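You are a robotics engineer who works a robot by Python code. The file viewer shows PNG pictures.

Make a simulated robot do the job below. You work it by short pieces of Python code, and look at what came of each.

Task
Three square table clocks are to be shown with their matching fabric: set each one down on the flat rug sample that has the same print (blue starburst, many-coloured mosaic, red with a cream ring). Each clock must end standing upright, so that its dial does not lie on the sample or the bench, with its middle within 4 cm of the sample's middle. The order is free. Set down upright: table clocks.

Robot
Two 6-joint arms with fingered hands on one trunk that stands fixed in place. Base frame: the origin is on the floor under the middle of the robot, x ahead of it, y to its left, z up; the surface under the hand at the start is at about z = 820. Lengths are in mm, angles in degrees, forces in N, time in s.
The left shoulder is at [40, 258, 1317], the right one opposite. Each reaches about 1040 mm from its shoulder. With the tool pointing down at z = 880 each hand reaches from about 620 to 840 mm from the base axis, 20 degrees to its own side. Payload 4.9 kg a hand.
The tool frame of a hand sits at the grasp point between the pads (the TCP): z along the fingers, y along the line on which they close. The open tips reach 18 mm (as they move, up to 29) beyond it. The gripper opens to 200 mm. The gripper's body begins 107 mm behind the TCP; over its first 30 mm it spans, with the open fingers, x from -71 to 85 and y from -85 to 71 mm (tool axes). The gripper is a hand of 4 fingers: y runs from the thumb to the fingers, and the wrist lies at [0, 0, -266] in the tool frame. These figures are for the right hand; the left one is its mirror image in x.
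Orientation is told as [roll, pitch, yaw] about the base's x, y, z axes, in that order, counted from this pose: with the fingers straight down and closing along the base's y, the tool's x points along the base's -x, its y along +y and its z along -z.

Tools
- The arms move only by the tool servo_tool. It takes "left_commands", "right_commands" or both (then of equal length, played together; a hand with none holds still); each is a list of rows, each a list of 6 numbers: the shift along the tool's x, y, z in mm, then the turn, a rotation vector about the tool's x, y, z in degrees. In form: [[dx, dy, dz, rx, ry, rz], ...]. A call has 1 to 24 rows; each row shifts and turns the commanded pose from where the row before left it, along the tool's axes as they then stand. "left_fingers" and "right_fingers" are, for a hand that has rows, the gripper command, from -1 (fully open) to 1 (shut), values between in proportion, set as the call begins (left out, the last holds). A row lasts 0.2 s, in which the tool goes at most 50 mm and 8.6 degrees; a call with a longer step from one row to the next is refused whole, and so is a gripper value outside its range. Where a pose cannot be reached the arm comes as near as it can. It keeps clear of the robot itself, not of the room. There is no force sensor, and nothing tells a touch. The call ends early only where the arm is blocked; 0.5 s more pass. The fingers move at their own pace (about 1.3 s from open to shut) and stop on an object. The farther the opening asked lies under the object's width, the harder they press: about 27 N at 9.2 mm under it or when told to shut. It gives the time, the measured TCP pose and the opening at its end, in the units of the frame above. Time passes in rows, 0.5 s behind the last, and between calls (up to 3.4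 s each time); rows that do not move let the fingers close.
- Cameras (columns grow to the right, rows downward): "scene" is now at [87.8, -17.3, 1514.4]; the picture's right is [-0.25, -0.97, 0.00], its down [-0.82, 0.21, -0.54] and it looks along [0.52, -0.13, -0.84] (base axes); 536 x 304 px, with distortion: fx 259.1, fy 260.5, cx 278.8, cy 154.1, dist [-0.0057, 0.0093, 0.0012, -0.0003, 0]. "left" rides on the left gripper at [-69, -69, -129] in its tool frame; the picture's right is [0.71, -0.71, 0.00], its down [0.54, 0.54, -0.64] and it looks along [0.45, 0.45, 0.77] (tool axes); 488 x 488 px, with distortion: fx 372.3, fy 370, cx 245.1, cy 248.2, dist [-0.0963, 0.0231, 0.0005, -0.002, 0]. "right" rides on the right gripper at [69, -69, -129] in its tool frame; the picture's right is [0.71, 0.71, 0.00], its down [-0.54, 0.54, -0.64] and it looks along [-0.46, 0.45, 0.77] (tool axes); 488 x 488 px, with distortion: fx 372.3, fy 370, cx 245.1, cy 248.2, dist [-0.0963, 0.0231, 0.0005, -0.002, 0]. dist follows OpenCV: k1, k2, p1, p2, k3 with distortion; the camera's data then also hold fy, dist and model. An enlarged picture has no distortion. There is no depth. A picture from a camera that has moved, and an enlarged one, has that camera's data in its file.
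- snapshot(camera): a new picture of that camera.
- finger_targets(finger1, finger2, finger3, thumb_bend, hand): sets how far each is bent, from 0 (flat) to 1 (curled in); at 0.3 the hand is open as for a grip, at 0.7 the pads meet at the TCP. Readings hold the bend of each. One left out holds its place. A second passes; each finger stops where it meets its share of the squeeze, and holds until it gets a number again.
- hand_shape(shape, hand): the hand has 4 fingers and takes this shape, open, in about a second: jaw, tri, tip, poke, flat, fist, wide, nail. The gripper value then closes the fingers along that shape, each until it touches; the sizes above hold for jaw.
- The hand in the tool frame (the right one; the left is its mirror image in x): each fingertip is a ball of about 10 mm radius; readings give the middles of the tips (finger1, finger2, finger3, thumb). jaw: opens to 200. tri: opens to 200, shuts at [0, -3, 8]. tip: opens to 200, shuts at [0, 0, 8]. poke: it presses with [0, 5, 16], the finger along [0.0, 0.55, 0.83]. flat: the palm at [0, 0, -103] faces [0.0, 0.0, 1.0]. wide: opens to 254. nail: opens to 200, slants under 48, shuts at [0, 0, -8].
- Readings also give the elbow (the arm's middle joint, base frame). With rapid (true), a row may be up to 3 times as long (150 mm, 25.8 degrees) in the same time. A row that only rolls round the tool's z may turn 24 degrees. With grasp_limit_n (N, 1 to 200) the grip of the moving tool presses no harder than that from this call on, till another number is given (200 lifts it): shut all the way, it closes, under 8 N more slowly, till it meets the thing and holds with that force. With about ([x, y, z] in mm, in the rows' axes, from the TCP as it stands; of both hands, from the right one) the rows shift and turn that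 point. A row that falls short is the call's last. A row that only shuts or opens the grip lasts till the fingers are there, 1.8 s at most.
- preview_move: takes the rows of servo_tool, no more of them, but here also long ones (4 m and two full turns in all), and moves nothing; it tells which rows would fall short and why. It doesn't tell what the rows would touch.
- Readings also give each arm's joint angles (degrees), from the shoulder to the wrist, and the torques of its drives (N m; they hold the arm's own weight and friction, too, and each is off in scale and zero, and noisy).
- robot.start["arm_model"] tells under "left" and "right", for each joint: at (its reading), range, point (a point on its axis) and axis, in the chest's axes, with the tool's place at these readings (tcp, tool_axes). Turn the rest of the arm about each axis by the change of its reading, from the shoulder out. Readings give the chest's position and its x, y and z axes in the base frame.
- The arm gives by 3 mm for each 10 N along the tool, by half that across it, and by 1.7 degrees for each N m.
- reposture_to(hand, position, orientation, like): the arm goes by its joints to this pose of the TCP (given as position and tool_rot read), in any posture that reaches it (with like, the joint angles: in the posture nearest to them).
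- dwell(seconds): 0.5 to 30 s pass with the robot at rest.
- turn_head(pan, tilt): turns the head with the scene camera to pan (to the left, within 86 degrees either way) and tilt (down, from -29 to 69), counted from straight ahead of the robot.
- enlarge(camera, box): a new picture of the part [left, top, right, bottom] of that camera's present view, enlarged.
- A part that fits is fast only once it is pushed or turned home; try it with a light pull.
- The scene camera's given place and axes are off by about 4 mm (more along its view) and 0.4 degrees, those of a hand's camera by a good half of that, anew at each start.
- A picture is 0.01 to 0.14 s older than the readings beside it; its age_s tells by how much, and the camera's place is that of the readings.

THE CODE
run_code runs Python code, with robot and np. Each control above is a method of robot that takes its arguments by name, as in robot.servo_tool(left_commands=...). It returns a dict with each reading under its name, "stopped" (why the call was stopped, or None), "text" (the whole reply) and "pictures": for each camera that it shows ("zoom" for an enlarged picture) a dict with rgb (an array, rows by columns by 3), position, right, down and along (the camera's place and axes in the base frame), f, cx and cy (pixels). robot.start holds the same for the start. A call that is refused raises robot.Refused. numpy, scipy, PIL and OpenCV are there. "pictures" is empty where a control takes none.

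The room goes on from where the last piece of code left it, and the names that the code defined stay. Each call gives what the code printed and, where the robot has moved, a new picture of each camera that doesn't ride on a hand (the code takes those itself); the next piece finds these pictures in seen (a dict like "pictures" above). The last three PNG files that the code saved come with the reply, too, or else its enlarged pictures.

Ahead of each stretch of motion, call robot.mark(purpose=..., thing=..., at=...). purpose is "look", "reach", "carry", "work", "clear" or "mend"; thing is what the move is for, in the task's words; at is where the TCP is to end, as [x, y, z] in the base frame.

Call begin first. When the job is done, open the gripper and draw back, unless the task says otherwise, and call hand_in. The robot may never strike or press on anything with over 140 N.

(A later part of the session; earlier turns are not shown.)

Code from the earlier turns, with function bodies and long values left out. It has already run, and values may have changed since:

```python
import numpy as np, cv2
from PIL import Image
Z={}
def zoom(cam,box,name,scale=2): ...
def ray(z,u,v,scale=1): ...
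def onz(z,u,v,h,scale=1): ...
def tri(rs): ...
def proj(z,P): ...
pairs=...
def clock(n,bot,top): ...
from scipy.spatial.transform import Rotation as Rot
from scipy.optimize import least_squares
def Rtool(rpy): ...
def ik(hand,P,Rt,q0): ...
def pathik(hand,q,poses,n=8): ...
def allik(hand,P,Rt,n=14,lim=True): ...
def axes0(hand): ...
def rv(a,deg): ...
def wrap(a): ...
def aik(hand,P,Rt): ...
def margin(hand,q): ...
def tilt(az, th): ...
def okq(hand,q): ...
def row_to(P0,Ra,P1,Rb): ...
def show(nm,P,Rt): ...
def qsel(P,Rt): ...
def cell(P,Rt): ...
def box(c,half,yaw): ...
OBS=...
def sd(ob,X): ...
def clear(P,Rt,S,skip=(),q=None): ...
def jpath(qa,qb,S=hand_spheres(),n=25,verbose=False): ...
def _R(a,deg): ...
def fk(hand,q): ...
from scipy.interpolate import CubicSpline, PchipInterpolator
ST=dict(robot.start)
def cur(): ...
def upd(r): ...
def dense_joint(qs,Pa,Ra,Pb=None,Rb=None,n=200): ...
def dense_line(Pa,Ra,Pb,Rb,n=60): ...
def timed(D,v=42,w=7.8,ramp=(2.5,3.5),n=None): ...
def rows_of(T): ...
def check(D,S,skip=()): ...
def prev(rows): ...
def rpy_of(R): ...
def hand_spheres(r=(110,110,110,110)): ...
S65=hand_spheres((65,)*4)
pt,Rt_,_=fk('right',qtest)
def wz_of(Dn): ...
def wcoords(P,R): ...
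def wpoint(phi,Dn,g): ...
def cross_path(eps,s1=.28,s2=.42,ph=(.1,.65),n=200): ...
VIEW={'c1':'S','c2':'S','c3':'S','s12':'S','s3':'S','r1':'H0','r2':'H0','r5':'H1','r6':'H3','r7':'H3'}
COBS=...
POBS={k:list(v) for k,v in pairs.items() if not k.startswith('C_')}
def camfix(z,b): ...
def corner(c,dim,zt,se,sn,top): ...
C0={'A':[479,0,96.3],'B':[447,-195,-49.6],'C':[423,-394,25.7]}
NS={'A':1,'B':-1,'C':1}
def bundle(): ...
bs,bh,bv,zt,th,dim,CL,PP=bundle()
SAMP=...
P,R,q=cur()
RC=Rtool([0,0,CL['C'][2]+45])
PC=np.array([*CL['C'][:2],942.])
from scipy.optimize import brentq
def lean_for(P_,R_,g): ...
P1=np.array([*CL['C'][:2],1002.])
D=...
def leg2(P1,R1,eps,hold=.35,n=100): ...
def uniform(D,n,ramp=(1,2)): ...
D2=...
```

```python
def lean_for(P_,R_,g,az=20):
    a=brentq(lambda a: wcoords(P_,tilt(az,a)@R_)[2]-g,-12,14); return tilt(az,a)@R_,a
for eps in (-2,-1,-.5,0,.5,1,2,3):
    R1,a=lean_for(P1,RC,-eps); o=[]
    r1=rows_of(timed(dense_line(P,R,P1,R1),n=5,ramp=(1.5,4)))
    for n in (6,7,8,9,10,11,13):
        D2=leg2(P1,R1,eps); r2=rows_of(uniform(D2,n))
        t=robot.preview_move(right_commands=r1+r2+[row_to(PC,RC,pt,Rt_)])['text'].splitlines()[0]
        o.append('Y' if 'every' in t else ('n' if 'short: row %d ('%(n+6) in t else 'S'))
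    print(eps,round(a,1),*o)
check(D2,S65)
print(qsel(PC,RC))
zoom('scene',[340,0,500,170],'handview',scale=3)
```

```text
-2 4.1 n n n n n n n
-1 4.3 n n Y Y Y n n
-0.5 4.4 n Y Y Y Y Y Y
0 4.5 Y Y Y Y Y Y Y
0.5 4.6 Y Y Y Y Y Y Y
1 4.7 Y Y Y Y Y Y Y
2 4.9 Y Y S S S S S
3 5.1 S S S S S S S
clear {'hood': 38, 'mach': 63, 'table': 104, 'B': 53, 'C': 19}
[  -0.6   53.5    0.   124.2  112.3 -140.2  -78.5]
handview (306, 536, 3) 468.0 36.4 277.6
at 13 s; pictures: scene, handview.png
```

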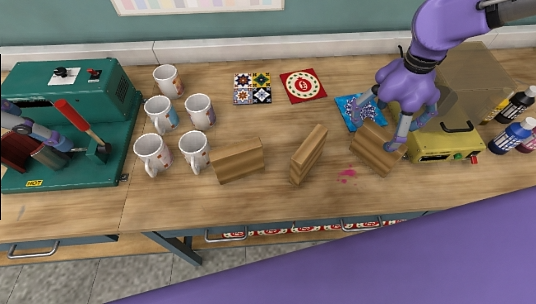

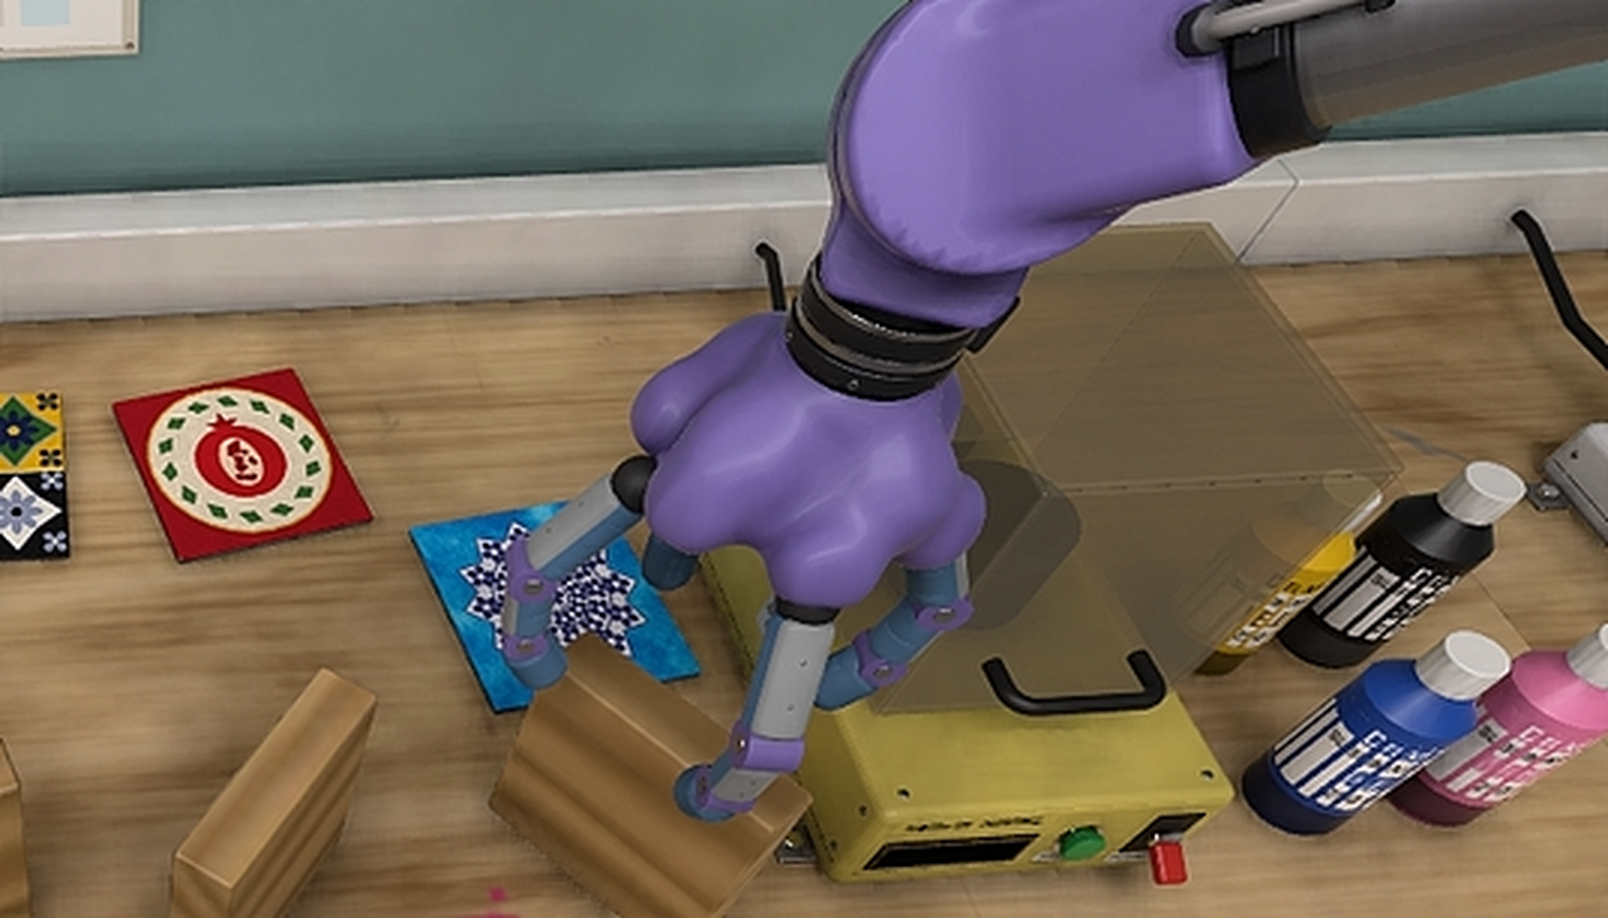

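```python
R1,a=lean_for(P1,RC,-0.6)
r1=rows_of(timed(dense_line(P,R,P1,R1),n=5,ramp=(1.5,4)))
r=upd(robot.servo_tool(right_commands=r1))
P,R,q=cur();pf,Rf,_=fk('right',q);print(rpy_of(R1),pf,rpy_of(Rf),wcoords(P,R),wcoords(pf,Rf))
```

```text
t 15.0 stopped None | pos [421.6, -398.3, 1003.2] rot [-3.5, -3.0, 71.3] gap 110.2 
 q [-10.3, 96.1, 0.0, 128.8, 112.4, -87.8, -95.5] bend [0.48, 0.48, 0.48, 0.48] 
 tips [[65.7, 0.2, 8.3], [-0.4, 64.9, 8.1], [-64.1, 0.2, 8.3], [-0.1, -65.4, 7.7]] 
 tq [9.59, 27.93, -0.11, 0.29, -0.13, -0.03, 0.05]
["right joints allow a turn about the tool's z of: [260.0, -80.0]"]
[-3.6 -2.9 71.2] [ 419.9 -398.4 1002.6] [-3.5 -3.  71.2] (np.float64(-7.6368520817935535), np.float64(394.4854481734197), np.float64(2.397922261747624)) (np.float64(-7.766975729815331), np.float64(392.82942074985726), np.float64(0.8023504196147542))
at 15 s; pictures: scene
```

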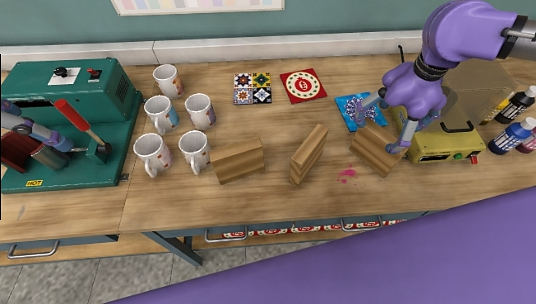

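```python
np.set_printoptions(precision=2,suppress=True)
def tips(row):
    r=robot.preview_move(right_commands=[row]); return np.array(r['right fingertips at the last pose, as now bent (base frame)'])
def prev_frame():
    c=[]
    for ax in range(3):
        a=[0]*6;b=[0]*6;a[ax]=3000;b[ax]=-3000
        c.append((tips(a).mean(0),tips(b).mean(0)))
    Rm=np.array([(a-b)/6000 for a,b in c]).T; U,_,Vt=np.linalg.svd(Rm);Rm=U@Vt
    return np.mean([(a+b)/2 for a,b in c],0)-Rm@np.mean(ST['right_fingertips'],0),Rm
try:
    Pp,Rp=prev_frame();print(Pp,rpy_of(Rp),wcoords(Pp,Rp))
except Exception as e: print(e)
print(P,rpy_of(R),P1,rpy_of(R1))
```

```text
3000 is not a number from -1500 to 1500
[ 421.6 -398.3 1003.2] [-3.5 -3.  71.3] [ 418.96 -399.91 1002.  ] [-3.58 -2.88 71.19]
at 15 s; pictures: none, as the robot has not moved
```

```python
def prev_frame():
    c=[]
    for ax in range(3):
        a=[0]*6;b=[0]*6;a[ax]=1500;b[ax]=-1500
        c.append((tips(a).mean(0),tips(b).mean(0)))
    Rm=np.array([(a-b)/3000 for a,b in c]).T; U,_,Vt=np.linalg.svd(Rm);Rm=U@Vt
    return np.mean([(a+b)/2 for a,b in c],0)-Rm@np.mean(ST['right_fingertips'],0),Rm
Pp,Rp=prev_frame();print(Pp,rpy_of(Rp),wcoords(Pp,Rp))
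```

```text
[ 420.29 -398.56 1002.71] [-3.5  -2.99 71.16] (np.float64(-7.739964806907056), np.float64(393.4139111940526), np.float64(1.1517282667630298))
at 15 s; pictures: scene
```

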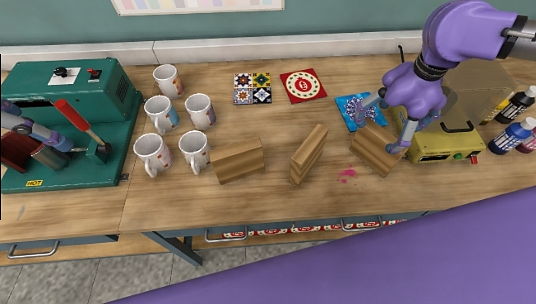

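```python
np.set_printoptions(precision=1,suppress=True)
def leg3(Pa,Ra,eps,n=120,sA=.15,sB=.4,sC=.55):
    g0=wcoords(Pa,Ra)[2];g1=wcoords(PC,RC)[2]; out=[]
    g=PchipInterpolator([0,sA,sB,sC,.8,1],[g0,-eps,-eps*.7,0.5,g1*.55,g1])
    for s in np.linspace(0,1,n):
        Ps=Pa+(PC-Pa)*s; out.append((Ps,lean_for(Ps,RC,float(g(s)))[0],None))
    w=Rot.from_matrix(Ra@out[0][1].T).as_rotvec()
    return [(p,Rot.from_rotvec(w*(1-i/(n-1))).as_matrix()@r_,None) for i,(p,r_,_) in enumerate(out)]
for eps in (0,.5,1,1.5,2,2.5,3,4):
    o=[];D2=leg3(Pp,Rp,eps)
    for n in (7,8,9,10,11,12,13,14):
        r2=rows_of(uniform(D2,n))
        t=robot.preview_move(right_commands=r2+[row_to(PC,RC,pt,Rt_)])['text'].splitlines()[0]
        o.append('Y' if 'every' in t else ('n' if 'short: row %d ('%(n+1) in t else 'S'))
    print(eps,*o)
```

```text
0 Y Y Y Y Y Y Y Y
0.5 Y Y Y Y Y Y Y Y
1 Y Y Y Y Y Y Y Y
1.5 S Y S S Y Y Y Y
2 S S S S S S S S
2.5 S S S S S S S S
3 S S S S S S S S
4 S S S S S S S S
at 15 s; pictures: scene
```

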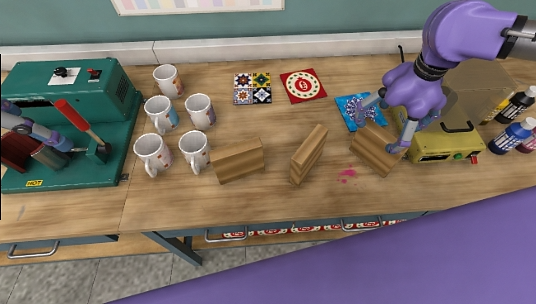

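```python
D2=leg3(Pp,Rp,1.4); Dh=D2[:67]
r2=rows_of(uniform(Dh,7,ramp=(1,1)))
r=upd(robot.servo_tool(right_commands=r2))
P,R,q=cur();pf,Rf,_=fk('right',q);Pp,Rp=prev_frame()
np.set_printoptions(precision=2,suppress=True)
print('aim',Dh[-1][0],rpy_of(Dh[-1][1]),wcoords(*Dh[-1][:2]));print('fk',pf,rpy_of(Rf),wcoords(pf,Rf));print('prev',Pp,rpy_of(Rp),wcoords(Pp,Rp))
```

```text
t 16.7 stopped None | pos [420.1, -398.2, 967.9] rot [-4.4, -3.7, 71.2] gap 110.2 
 q [-13.4, 90.3, 0.0, 128.6, 105.6, -88.0, -95.5] bend [0.48, 0.48, 0.48, 0.48] 
 tips [[65.7, 0.2, 8.3], [-0.4, 64.9, 8.1], [-64.1, 0.2, 8.3], [-0.1, -65.4, 7.7]] 
 tq [9.77, 26.82, -0.17, 2.42, -0.13, 0.0, 0.09]
["right joints allow a turn about the tool's z of: [270.0, -80.0]"]
aim [ 419.55 -399.3   969.04] [-4.38 -3.6  71.22] (np.float64(-13.170390454695806), np.float64(394.95768715014515), np.float64(0.5842330165492342))
fk [ 418.96 -398.91  968.82] [-4.46 -3.64 71.28] (np.float64(-13.2464476473924), np.float64(393.97078673741856), np.float64(-0.060296202481936234))
prev [ 419.65 -399.35  968.99] [-4.37 -3.61 71.2 ] (np.float64(-13.173541372518729), np.float64(395.0909891226397), np.float64(0.6547730059112666))
at 17 s; pictures: scene
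```

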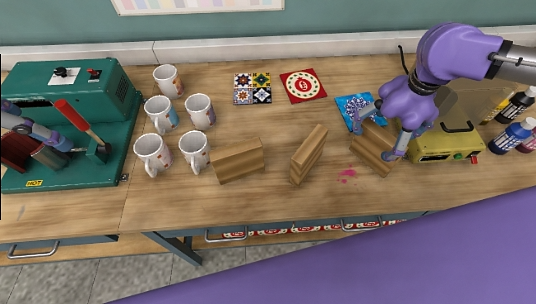

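```python
np.set_printoptions(precision=1,suppress=True)
PC=np.array([*CL['C'][:2],939.])
def leg4(Pa,Ra,gh,sB,n=120):
    g0=wcoords(Pa,Ra)[2];g1=wcoords(PC,RC)[2]; out=[]
    g=PchipInterpolator([0,sB*.5,sB,sB+(1-sB)*.3,sB+(1-sB)*.7,1],[g0,gh,gh+.4,g1*.15,g1*.7,g1])
    zf=PchipInterpolator([0,sB,sB+(1-sB)*.3,1],[0,.55,.8,1])
    for s in np.linspace(0,1,n):
        Ps=Pa+(PC-Pa)*zf(s); out.append((Ps,lean_for(Ps,RC,float(g(s)))[0],None))
    w=Rot.from_matrix(Ra@out[0][1].T).as_rotvec()
    return [(p,Rot.from_rotvec(w*(1-i/(n-1))).as_matrix()@r_,None) for i,(p,r_,_) in enumerate(out)]
for gh in (-.5,0,.6,1.2,2):
    o=[];D2=leg4(Pp,Rp,gh,.3)
    for n in (6,7,8,9,10,11,12):
        r2=rows_of(uniform(D2,n,ramp=(1,1)))
        t=robot.preview_move(right_commands=r2+[row_to(PC,RC,pt,Rt_)])['text'].splitlines()[0]
        o.append('Y' if 'every' in t else ('n' if 'short: row %d ('%(n+1) in t else 'S'))
    print(gh,*o)
```

```text
-0.5 Y Y Y Y Y Y Y
0 Y Y Y Y Y Y Y
0.6 Y Y Y Y Y Y Y
1.2 Y Y Y Y Y Y Y
2 Y Y Y Y Y Y Y
at 17 s; pictures: scene
```

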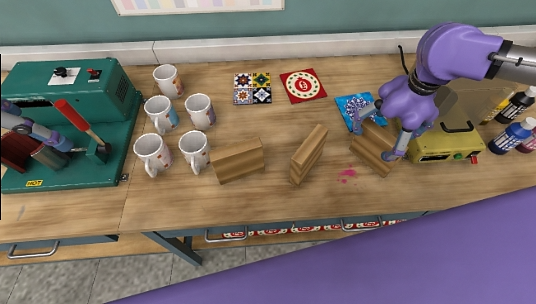

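```python
D2=leg4(Pp,Rp,0.5,.3); r2=rows_of(uniform(D2,10,ramp=(1,1)))
r=upd(robot.servo_tool(right_commands=r2))
H4=robot.snapshot(camera='right')['pictures']['right'];Image.fromarray(H4['rgb']).resize((976,976),Image.LANCZOS).save('h4.png')
```

```text
t 19.2 stopped None | pos [418.7, -400.4, 940.3] rot [0.0, -0.2, 71.1] gap 110.2 
 q [-1.1, 53.7, 0.0, 124.1, 111.2, -138.7, -79.7] bend [0.48, 0.48, 0.48, 0.48] 
 tips [[65.7, 0.2, 8.3], [-0.4, 64.9, 8.1], [-64.1, 0.2, 8.3], [-0.1, -65.4, 7.7]] 
 tq [10.34, 23.32, -0.38, 9.27, -0.02, -0.3, 0.08]
["right joints allow a turn about the tool's z of: [250.0, -90.0]"]
at 19 s; pictures: scene, h4.png
```

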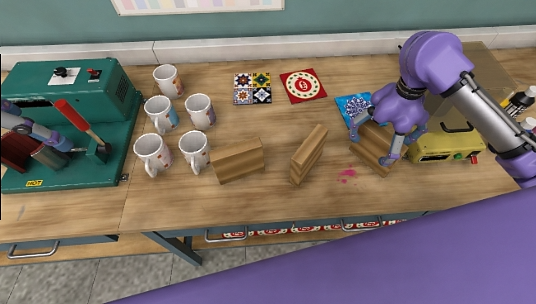

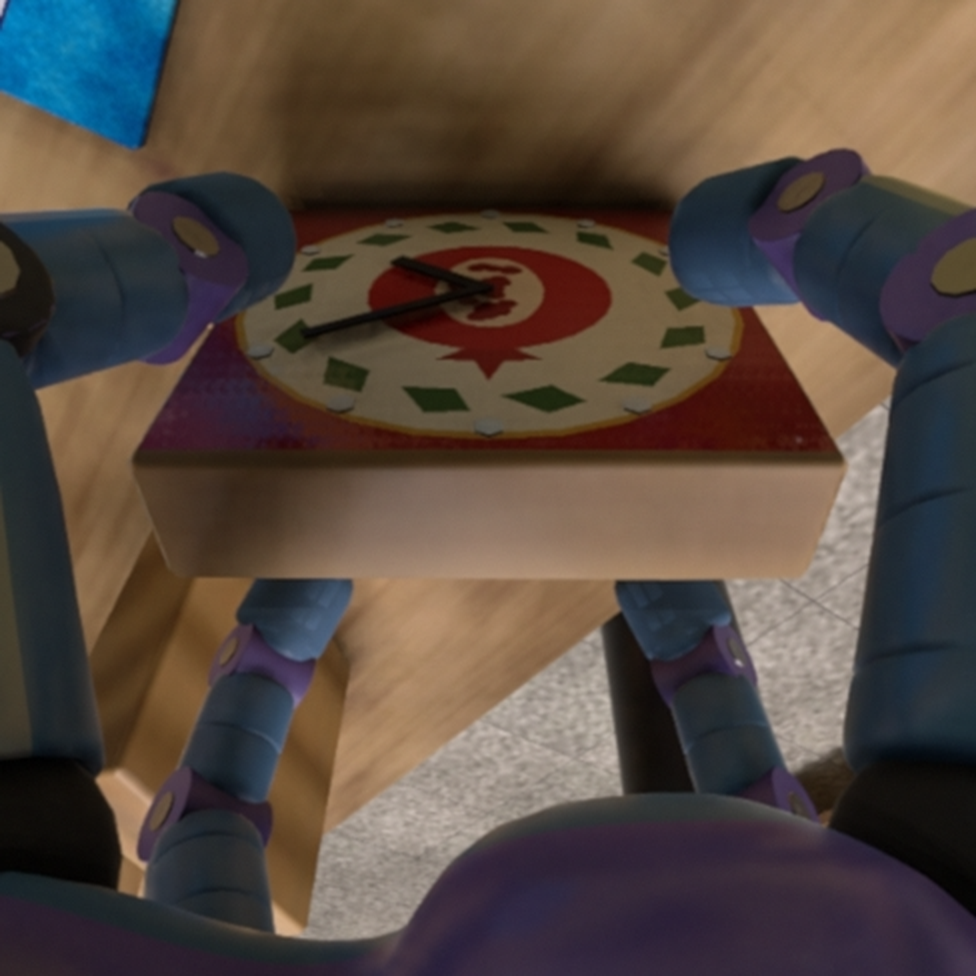

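```python
r=upd(robot.servo_tool(right_commands=[[0,0,0,0,0,0]],right_fingers=1,grasp_limit_n=22))
H5=robot.snapshot(camera='right')['pictures']['right'];Image.fromarray(H5['rgb']).resize((976,976),Image.LANCZOS).save('h5.png')
```

```text
t 21.7 stopped None | pos [418.7, -400.3, 939.8] rot [0.1, -0.1, 71.1] gap 52.0 
 q [-1.1, 53.6, 0.0, 124.0, 111.2, -138.8, -79.6] bend [0.61, 0.61, 0.61, 0.6] 
 tips [[32.3, -1.6, 5.6], [-2.0, 33.4, 6.5], [-33.4, 2.9, 6.1], [-0.1, -33.0, 7.6]] 
 tq [10.46, 24.23, -0.26, 9.23, -0.11, -0.36, 0.01]
["right joints allow a turn about the tool's z of: [250.0, -90.0]"]
at 22 s; pictures: scene, h5.png
```

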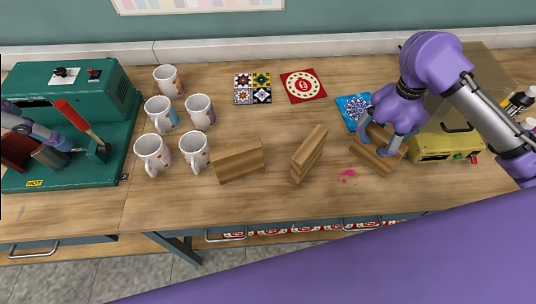

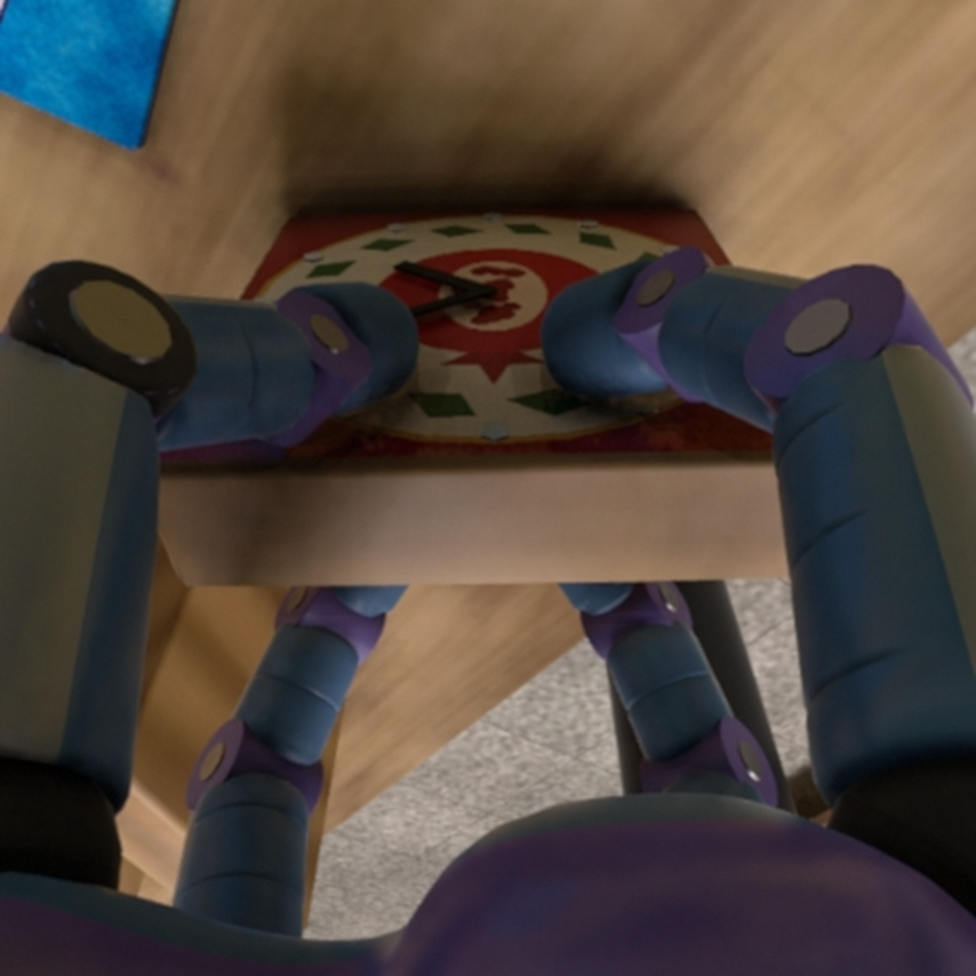

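```python
def held_spheres(name,P,R):
    c=CL[name];pts=[]
    for a in np.linspace(-1,1,7):
        for b in (-1,1):
            for h in (0,.33,.66,1): pts.append(corner([*c,NS[name]],dim,zt,a,b,h))
    return np.c_[(np.array(pts)-P)@R,np.zeros(len(pts))]
def bez(ps,n=200):
    ps=np.array(ps,float);from math import comb
    k=len(ps)-1;s=np.linspace(0,1,n)[:,None]
    return sum(comb(k,i)*s**i*(1-s)**(k-i)*ps[i] for i in range(k+1))
def report(D,HS,S,skip,step=16):
    for p,R_,_ in D[::step]+[D[-1]]:
        qq=qsel(p,R_); ch=clear(p,R_,S,skip,qq); k=min(ch,key=ch.get)
        s='%s lean %.0f az %.0f q %s hand:%s %.0f'%(p,np.degrees(np.arccos(min(1,-R_[2,2]))),np.degrees(np.arctan2(R_[1,2],R_[0,2])),qq,k,ch[k])
        if HS is not None:
            cc=clear(p,R_,HS,skip); tb=cc.pop('table');k=min(cc,key=cc.get); s+=' load: table %.0f %s %.0f'%(tb,k,cc[k])
        print(s)
OBS['table']=box([650,0,769.2],[380,1500,50],-10)
Pp,Rp=prev_frame();P,R,q=cur();print(Pp,rpy_of(Rp))
HS=held_spheres('C',P,R);S33=hand_spheres((33,)*4)
Pend=np.array([*SAMP['red'],Pp[2]+5.1+12]);dy=34
pts=bez([Pp,Pp+[0,0,55],Pp+[150,40,60],Pend+[-120,-10,50],Pend+[0,0,35],Pend])
f=np.clip((pts[:,0]-Pp[0])/(Pend[0]-Pp[0]),0,1)
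th_=PchipInterpolator([0,.12,.35,.6,.85,1],[0,8,15,13,4,0])(f); az_=np.interp(f,[0,.15,.45,1],[100,75,40,20])
D=[(p,tilt(a,t)@rv([0,0,1],dy*x)@Rp,None) for p,a,t,x in zip(pts,az_,th_,f)]
report(D,HS,S33,('C',),step=12)
T=timed(D,v=38,ramp=(4,5));prev(rows_of(T))
```

```text
[ 418.9 -399.7  938.7] [-0.   0.  71.1]
[ 418.9 -399.7  938.7] lean 0 az -90 q [  -0.8   53.1    0.   124.   111.6 -140.   -78.9] hand:hood 38 load: table -1 mach 74
[ 423.9 -398.3  953.6] lean 1 az 98 q [   1.4   53.7    0.   123.6  115.8 -142.   -77.3] hand:hood 42 load: table 13 mach 76
[ 437.4 -394.4  965.4] lean 4 az 92 q [   4.7   52.6    0.   121.3  119.8 -144.1  -77.8] hand:hood 46 load: table 23 B 79
[ 457.3 -388.3  974.8] lean 7 az 83 q [   8.    50.5    0.   118.4  121.4 -144.4  -80.8] hand:hood 51 load: table 29 B 73
[ 481.9 -380.6  982. ] lean 10 az 72 q [  11.4   47.1    0.   115.8  120.5 -144.7  -84.6] hand:hood 61 load: table 33 B 75
[ 509.8 -371.6  987.5] lean 13 az 64 q [  14.6   43.2    0.   113.3  117.5 -144.2  -89.6] hand:hood 73 load: table 36 B 81
[ 539.8 -361.9  991.5] lean 15 az 54 q [  18.1   37.6    0.   110.9  113.1 -146.2  -93.6] hand:B 90 load: table 38 B 93
[ 570.9 -351.8  994.1] lean 15 az 44 q [  22.3   30.1    0.   107.9  108.7 -152.7  -95.3] hand:B 91 load: table 41 B 112
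[ 602.3 -341.7  995.5] lean 14 az 38 q [  26.9   23.3    0.   103.3  104.3 -158.3  -97.9] hand:B 101 load: table 42 B 128
[ 633.5 -332.1  995.7] lean 13 az 35 q [  31.5   18.     0.    97.4   98.  -160.  -103.2] hand:B 115 load: table 43 B 145
[ 663.6 -323.3  994.7] lean 11 az 32 q [  36.3   13.4    0.    90.3   90.  -159.3 -110.2] hand:B 129 load: table 43 B 163
[ 692.1 -315.5  992.5] lean 8 az 29 q [  41.8    9.4    0.    81.5   81.3 -157.5 -117.5] hand:B 118 load: table 44 B 183
[ 718.4 -309.   989. ] lean 5 az 27 q [  47.2    6.7    0.    71.7   71.9 -152.5 -126.1] hand:B 117 load: table 44 wall 177
[ 741.7 -303.8  984.3] lean 3 az 24 q [  52.2    5.1    0.    62.2   63.3 -145.7 -134.7] hand:wall 93 load: table 41 wall 160
[ 761.1 -300.2  978.2] lean 2 az 22 q [  56.8    4.1    0.    52.9   56.1 -138.7 -142.2] hand:wall 70 load: table 37 wall 145
[ 775.6 -297.9  970.7] lean 1 az 21 q [  60.8    3.5    0.    44.4   50.4 -132.1 -148.3] hand:wall 53 load: table 30 wall 135
[ 784.  -296.9  961.7] lean 0 az 17 q [  63.5    3.2    0.    38.1   46.5 -126.8 -152.5] hand:wall 44 load: table 22 wall 128
[ 785.4 -296.8  955.8] lean 0 az -56 q [  63.9    3.1    0.    36.5   45.3 -125.  -153.8] hand:wall 42 load: table 16 wall 127
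16 rows: every row is in reach
at 22 s; pictures: scene
```

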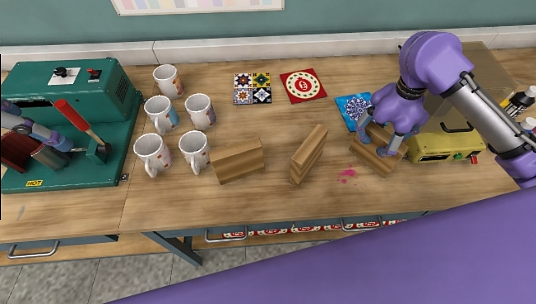

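```python
th_=PchipInterpolator([0,.12,.35,.6,.85,1],[0,8,17,16,6,0])(f)
D=[(p,tilt(a,t)@rv([0,0,1],dy*x)@Rp,None) for p,a,t,x in zip(pts,az_,th_,f)]
print(min(margin('right',qsel(p,R_)).min() for p,R_,_ in D))
T=timed(D,v=36,ramp=(4,5));rows=rows_of(T);prev(rows)
robot.mark(purpose='carry',thing='red table clock to the red sample with the cream ring',at=[785,-297,944])
r=upd(robot.servo_tool(right_commands=rows))
H6=robot.snapshot(camera='right')['pictures']['right'];Image.fromarray(H6['rgb']).resize((976,976),Image.LANCZOS).save('h6.png')
zoom('scene',[250,20,380,130],'red_pre')
```

```text
11.468128076713214
16 rows: every row is in reach
t 25.4 stopped None | pos [785.2, -296.2, 956.4] rot [0.1, 0.0, 105.2] gap 49.1 
 q [63.4, 3.2, 0.0, 37.4, 45.7, -125.7, -153.4] bend [0.64, 0.64, 0.63, 0.61] 
 tips [[27.1, -6.1, 5.0], [-5.5, 27.5, 4.8], [-29.6, 8.2, 5.4], [-0.3, -29.2, 5.7]] 
 tq [29.35, 4.01, -0.21, 18.67, -0.08, -0.26, 0.06]
["right joints allow a turn about the tool's z of: [320.0, -10.0]"]
red_pre (306, 536, 3) 722.2 166.6 372.9
at 25 s; pictures: scene, h6.png, red_pre.png
```

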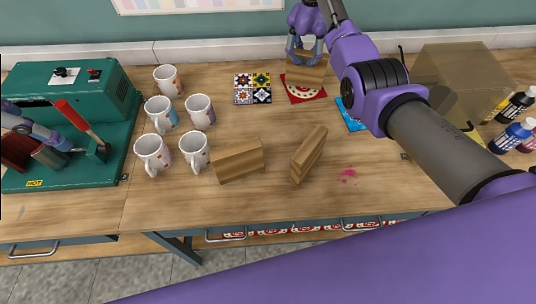

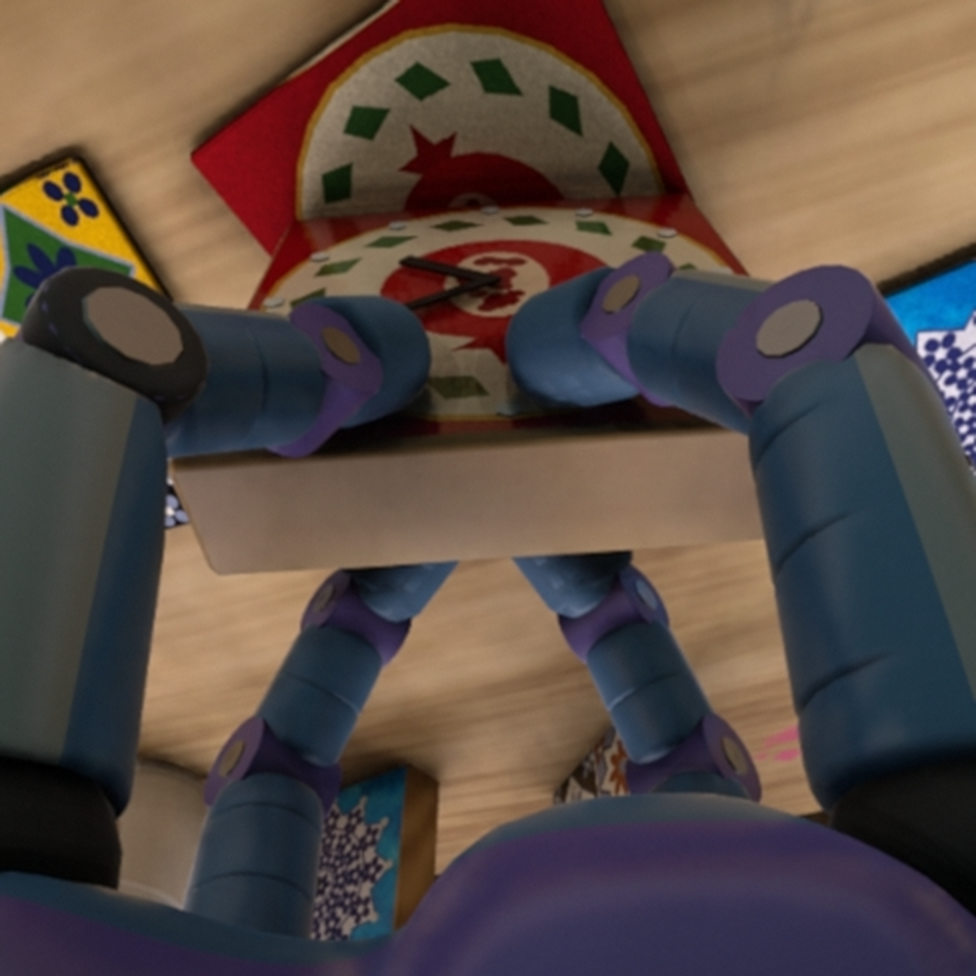

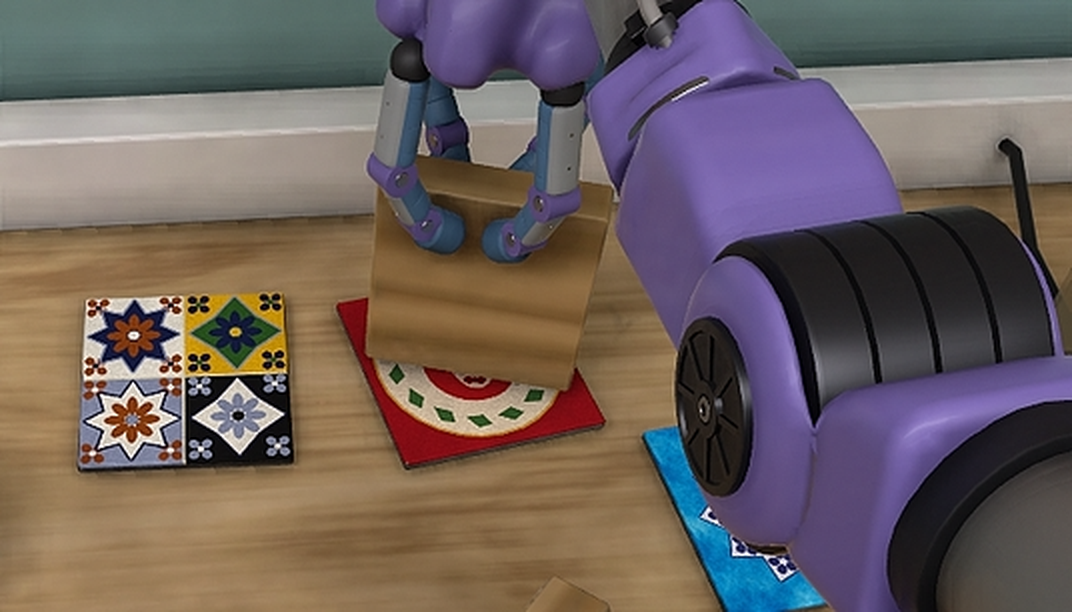

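```python
def fit_box(obs,x0):
    def pts_(x,se,sn,top):
        Rb=Rot.from_euler('xyz',x[3:6],degrees=True).as_matrix()
        return x[:3]+Rb@np.array([se*dim[0]/2,-sn*dim[1]/2,(top-.5)*dim[2]])
    def f(x):
        o=[]
        for c,se,sn,top,u,v in obs:
            X=pts_(x,se,sn,top);d=(X-c['position'])@c['along'];o.append((proj(c,X)-((np.array([u,v])+.5)/2-.5))*d/c['f'])
        return np.concatenate(o)
    s=least_squares(f,np.array(x0,float));print('pose',s.x,'res',s.fun)
    print('bottom z',[round(pts_(s.x,a,b,0)[2],1) for a in(-1,1) for b in (-1,1)]);return s.x
cs=camfix(Z['red_pre'],bs);ch=camfix(H6,bh)
x=fit_box([(cs,1,-1,0,366,358),(cs,-1,-1,0,569,393),(cs,-1,1,1,615,186),(ch,1,-1,1,213,575),(ch,1,1,1,168,460),(ch,1,1,0,296,222),(ch,-1,1,0,690,193)],[785,-297,900,0,0,60])
ch5=camfix(H4,bh)
x=fit_box([(ch5,1,-1,1,174,578),(ch5,-1,-1,1,805,580),(ch5,1,1,1,130,460),(ch5,-1,1,1,848,462),(ch5,1,1,0,292,210)],[419,-400,888,0,0,26])
print(robot.preview_move(right_commands=[[0,0,1,0,0,0]]).get('t'))
```

```text
pose [ 781.5 -299.3  898.7    0.5   -1.8   63.8] res [ 0.   0.1 -1.   0.  -0.8 -0.6  1.1  0.   0.3 -0.4 -0.7 -0.1  1.2  0.3]
bottom z [np.float64(827.9), np.float64(827.6), np.float64(832.1), np.float64(831.8)]
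pose [ 418.8 -399.1  887.3   -0.5    1.1   26.9] res [ 0.5 -0.2 -0.2  0.2 -0.4 -0.   0.2 -0.  -0.1  0.1]
bottom z [np.float64(819.6), np.float64(819.9), np.float64(817.0), np.float64(817.3)]
None
at 25 s; pictures: scene
```

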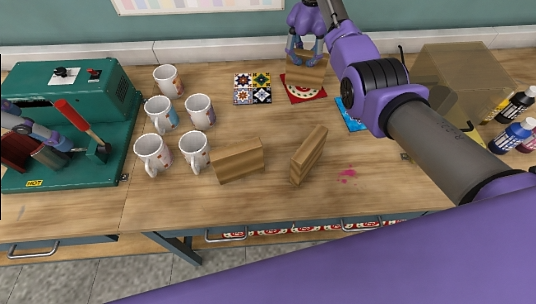

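```python
P,R,q=cur()
Pt=P+np.array([2,1.5,-7.5])
rows=rows_of(uniform(dense_line(P,R,Pt,R),3,ramp=(1,2)))
r=upd(robot.servo_tool(right_commands=rows))
robot.mark(purpose='clear',thing='red table clock',at=[787,-295,1000])
r=upd(robot.servo_tool(right_commands=[[0,0,0,0,0,0]],right_fingers=-0.1))
H7=robot.snapshot(camera='right')['pictures']['right'];Image.fromarray(H7['rgb']).resize((976,976),Image.LANCZOS).save('h7.png')
zoom('scene',[250,20,380,130],'red_set')
zoom('right',[110,340,340,488],'r8')
```

```text
t 26.5 stopped None | pos [787.1, -295.8, 953.6] rot [0.2, 0.5, 105.0] gap 49.4 
 q [64.3, 2.9, 0.0, 35.2, 43.9, -123.8, -154.4] bend [0.64, 0.64, 0.63, 0.61] 
 tips [[26.4, -5.3, 4.0], [-5.5, 27.5, 4.8], [-29.6, 8.2, 5.4], [-0.3, -29.2, 5.7]] 
 tq [25.01, 2.87, -0.09, 14.07, 0.11, 0.18, 0.08]
["right joints allow a turn about the tool's z of: [320.0, -10.0]"]
t 27.7 stopped None | pos [787.0, -296.3, 949.5] rot [0.0, 0.1, 105.1] gap 111.2 
 q [63.9, 3.0, 0.0, 35.5, 44.1, -123.3, -154.8] bend [0.48, 0.48, 0.48, 0.47] 
 tips [[65.0, 0.4, 8.0], [-1.9, 65.1, 7.8], [-64.9, 0.8, 7.8], [0.4, -64.9, 8.0]] 
 tq [27.93, 4.04, -0.15, 17.87, -0.03, -0.21, 0.09]
["right joints allow a turn about the tool's z of: [320.0, -10.0]"]
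red_set (306, 536, 3) 722.2 166.6 372.9
r8 (488, 488, 3) 753.0 286.0 -63.6
at 28 s; pictures: scene, h7.png, red_set.png, r8.png
```

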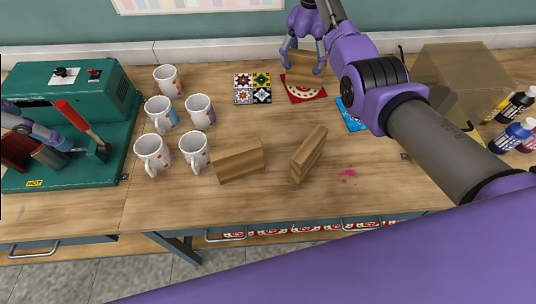

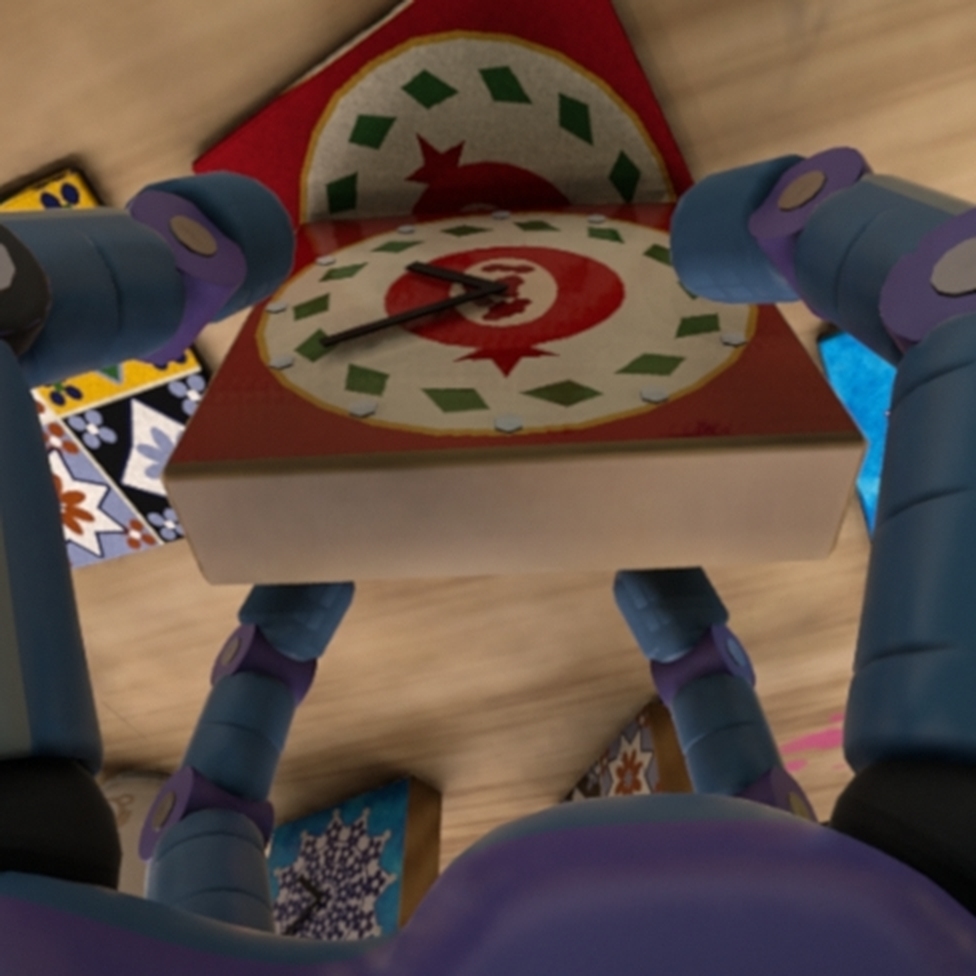

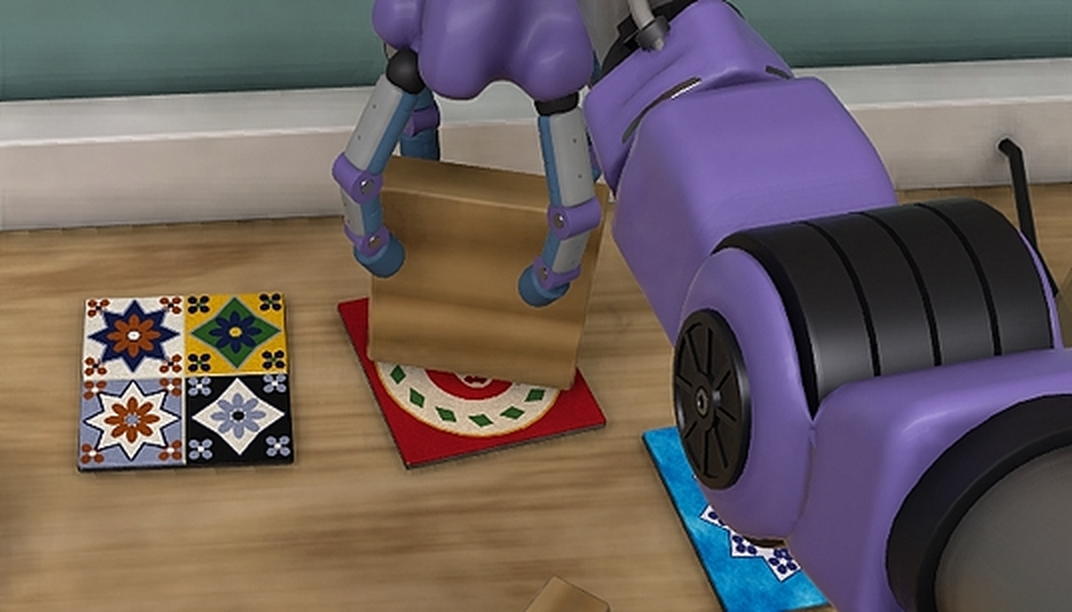

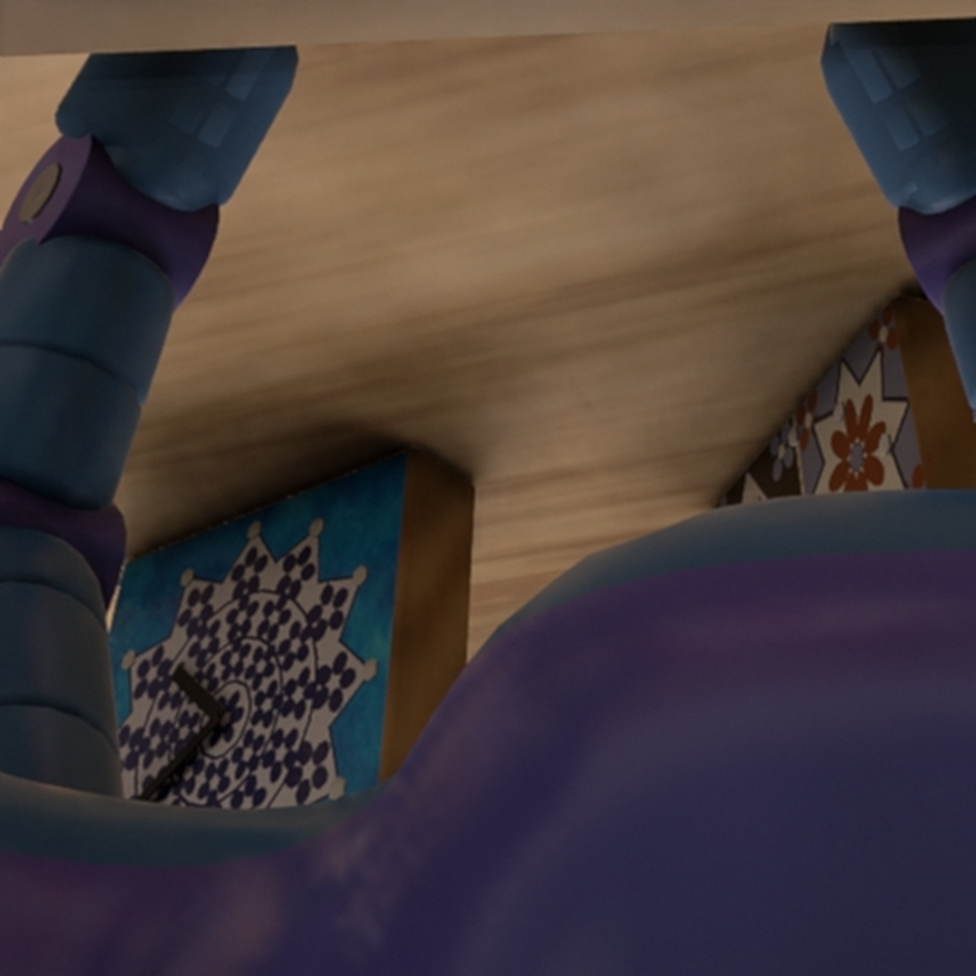

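```python
VIEW['r8']='H7'
COBS+=[('A',-1,1,0,'r8',409,449),('A',-1,-1,0,'r8',474,483),('B',1,1,0,'r8',893,293)]
np.set_printoptions(precision=1,suppress=True)
bs,bh,bv,zt,th,dim,CL,PP=bundle();print(bs,bh,zt,th,dim,CL)
SAMP={'blue':PP['blue_c'],'red':np.mean([PP[k] for k in PP if k.startswith('red')],0),'mosaic':np.mean([PP[k] for k in ('my','mk','mw','ml')],0)};print(SAMP)
cs=camfix(Z['red_set'],bs);ch=camfix(H7,bh)
xr=fit_box([(cs,1,-1,0,369,361),(cs,-1,-1,0,572,390),(ch,1,-1,1,206,584),(ch,-1,-1,1,829,558),(ch,1,1,1,163,473),(ch,-1,1,1,868,441),(ch,1,1,0,300,224)],[785,-297,893,0,0,63])
for k in 'AB': OBS[k]=box([CL[k][0],CL[k][1],888],[68.6,16.4,69],CL[k][2])
OBS['C']=box([xr[0],xr[1],893.3],[68.6,16.4,69],xr[5])
Pp,Rp=prev_frame()
azB=CL['B'][2]+90; RB=tilt(azB,28)@Rtool([0,0,azB]); PB=np.array([*CL['B'][:2],925.])-8*RB[:,2]
eB=np.array([np.cos(np.radians(CL['B'][2])),np.sin(np.radians(CL['B'][2])),0]);nB=np.array([-eB[1],eB[0],0])
print(PB,qsel(PB,RB))
def spline(ps,n=240):
    ps=np.array(ps,float);d=np.r_[0,np.cumsum(np.linalg.norm(np.diff(ps,axis=0),axis=1)**.75)];d/=d[-1]
    return PchipInterpolator(d,ps)(np.linspace(0,1,n)),d
way=[Pp,Pp+[-3,0,48],[735,-305,1012],[600,-315,1008],[500,-280,1000],PB+eB*12+[0,0,58],PB+[0,0,30],PB]
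pts,d=spline(way);s=np.linspace(0,1,len(pts))
th_=PchipInterpolator(d,[0,1,9,26,29,28,28,28])(s); az_=PchipInterpolator(d,[25,25,25,35,42,azB,azB,azB])(s); yw=PchipInterpolator(d,[105,104,92,62,45,azB,azB,azB])(s)
D=[(p,tilt(a,t)@Rtool([0,0,y]),None) for p,a,t,y in zip(pts,az_,th_,yw)];D[0]=(Pp,Rp,None)
S97=hand_spheres((97,)*4)
report(D,None,S97,(),step=10);check([(p,R_,qsel(p,R_)) for p,R_,_ in D],S97)
T=timed(D,v=42,ramp=(3,5));prev(rows_of(T))
```

```text
rms 0.7 max 3.0
[ 2.3 -3.8 -5.  -0.4  0.2 -0. ] [-0.1 -0.8  0.7 -0.1  0.2 -0.1] 818.6537600407385 5.007698116634936 [137.3  32.9 137.8] {'A': array([473.1,  -4. ,  96.3]), 'B': array([ 441.3, -198.7,  -49.7]), 'C': array([ 418.6, -399.3,   26.2])}
{'blue': array([ 613.8, -456.1]), 'red': array([ 785.3, -295.6]), 'mosaic': array([ 819.7, -106.5])}
pose [ 782.8 -298.3  896.2   -0.3    0.3   64. ] res [ 0.3  0.4 -0.6  0.2  0.6  0.5  0.2  0.5 -1.  -0.1  0.2 -0.4  0.2 -0.5]
bottom z [np.float64(827.6), np.float64(827.8), np.float64(826.8), np.float64(827.0)]
[ 438.5 -201.1  932.1] [  -9.6   14.     0.   137.8   74.6 -126.3  -67.4]
[ 787.7 -295.7  948.7] lean 0 az -69 q [  64.5    3.     0.    34.4   43.7 -122.6 -155.2] hand:C 35
[ 787.3 -295.7  971.6] lean 0 az 25 q [  64.9    3.1    0.    36.9   46.6 -127.1 -152.2] hand:C 35
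[ 785.9 -295.7  989.4] lean 1 az 25 q [  64.7    3.2    0.    39.8   49.4 -131.  -149.2] hand:C 40
[ 782.7 -296.   999.7] lean 1 az 25 q [  63.4    3.5    0.    43.7   52.2 -134.3 -146. ] hand:C 43
[ 767.3 -299.2 1007. ] lean 4 az 25 q [  57.9    4.5    0.    55.1   59.4 -141.1 -137. ] hand:C 37
[ 745.1 -303.5 1011.4] lean 7 az 25 q [  51.4    6.3    0.    67.4   67.5 -146.9 -126.2] hand:C 41
[ 724.2 -306.3 1011.9] lean 11 az 25 q [  46.1    8.     0.    76.7   73.5 -149.7 -117.6] hand:C 51
[ 701.8 -308.7 1011.6] lean 14 az 26 q [  40.8   10.5    0.    85.4   78.7 -150.1 -109.9] hand:C 52
[ 677.7 -311.  1011. ] lean 18 az 28 q [  35.4   13.8    0.    93.4   83.2 -147.9 -103. ] hand:C 54
[ 652.8 -312.9 1010.2] lean 21 az 30 q [  30.1   18.1    0.   100.4   86.8 -143.5  -97.2] hand:C 54
[ 628.2 -314.3 1009.2] lean 24 az 33 q [  25.1   23.1    0.   106.3   89.8 -137.6  -92.3] hand:B 51
[ 604.8 -315.  1008.2] lean 26 az 35 q [  20.6   28.2    0.   111.1   92.3 -131.6  -87.8] hand:B 34
[ 582.4 -313.6 1007.1] lean 27 az 36 q [  16.6   32.8    0.   115.1   94.2 -126.5  -83.4] hand:B 22
[ 559.7 -308.3 1005.6] lean 28 az 38 q [  12.6   37.5    0.   119.    95.6 -121.   -79. ] hand:B 19
[ 537.8 -300.2 1003.9] lean 28 az 40 q [   8.6   41.9    0.   122.7   96.2 -115.3  -74.9] hand:B 22
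[ 517.5 -290.3 1002. ] lean 29 az 41 q [   5.    45.6    0.   126.2   96.1 -110.3  -71.2] hand:B 23
[ 500. -280. 1000.] lean 29 az 42 q [   2.1   48.     0.   129.4   95.4 -107.1  -67.9] hand:B 24
[ 484.1 -265.2  998.2] lean 29 az 42 q [   0.4   46.5    0.   132.5   94.1 -108.8  -63.7] hand:B 23
[ 469.1 -245.2  996.5] lean 29 az 41 q [  -0.2   39.8    0.   135.7   92.7 -116.6  -58.4] hand:B 22
[ 456.4 -225.6  994.2] lean 28 az 41 q [  -0.6   30.4    0.   138.2   91.6 -127.2  -53.8] hand:B 20
[ 447.3 -211.7  990.8] lean 28 az 40 q [  -1.4   22.6    0.   139.8   90.4 -135.2  -51.8] hand:B 20
[ 441.5 -204.7  980.5] lean 28 az 40 q [  -3.3   18.4    0.   140.3   87.2 -136.4  -54. ] hand:B 19
[ 438.5 -201.2  962.8] lean 28 az 40 q [  -6.    15.6    0.   139.9   82.  -133.7  -59.1] hand:B 18
[ 438.5 -201.1  946.9] lean 28 az 40 q [  -7.9   14.7    0.   138.9   78.  -129.8  -63.6] hand:B 18
[ 438.5 -201.1  932.1] lean 28 az 40 q [  -9.6   14.     0.   137.8   74.6 -126.3  -67.4] hand:B 16
clear {'hood': 100, 'table': 50, 'wall': 40, 'A': 65, 'B': 16, 'C': 35}
18 rows: every row is in reach
at 28 s; pictures: scene
```

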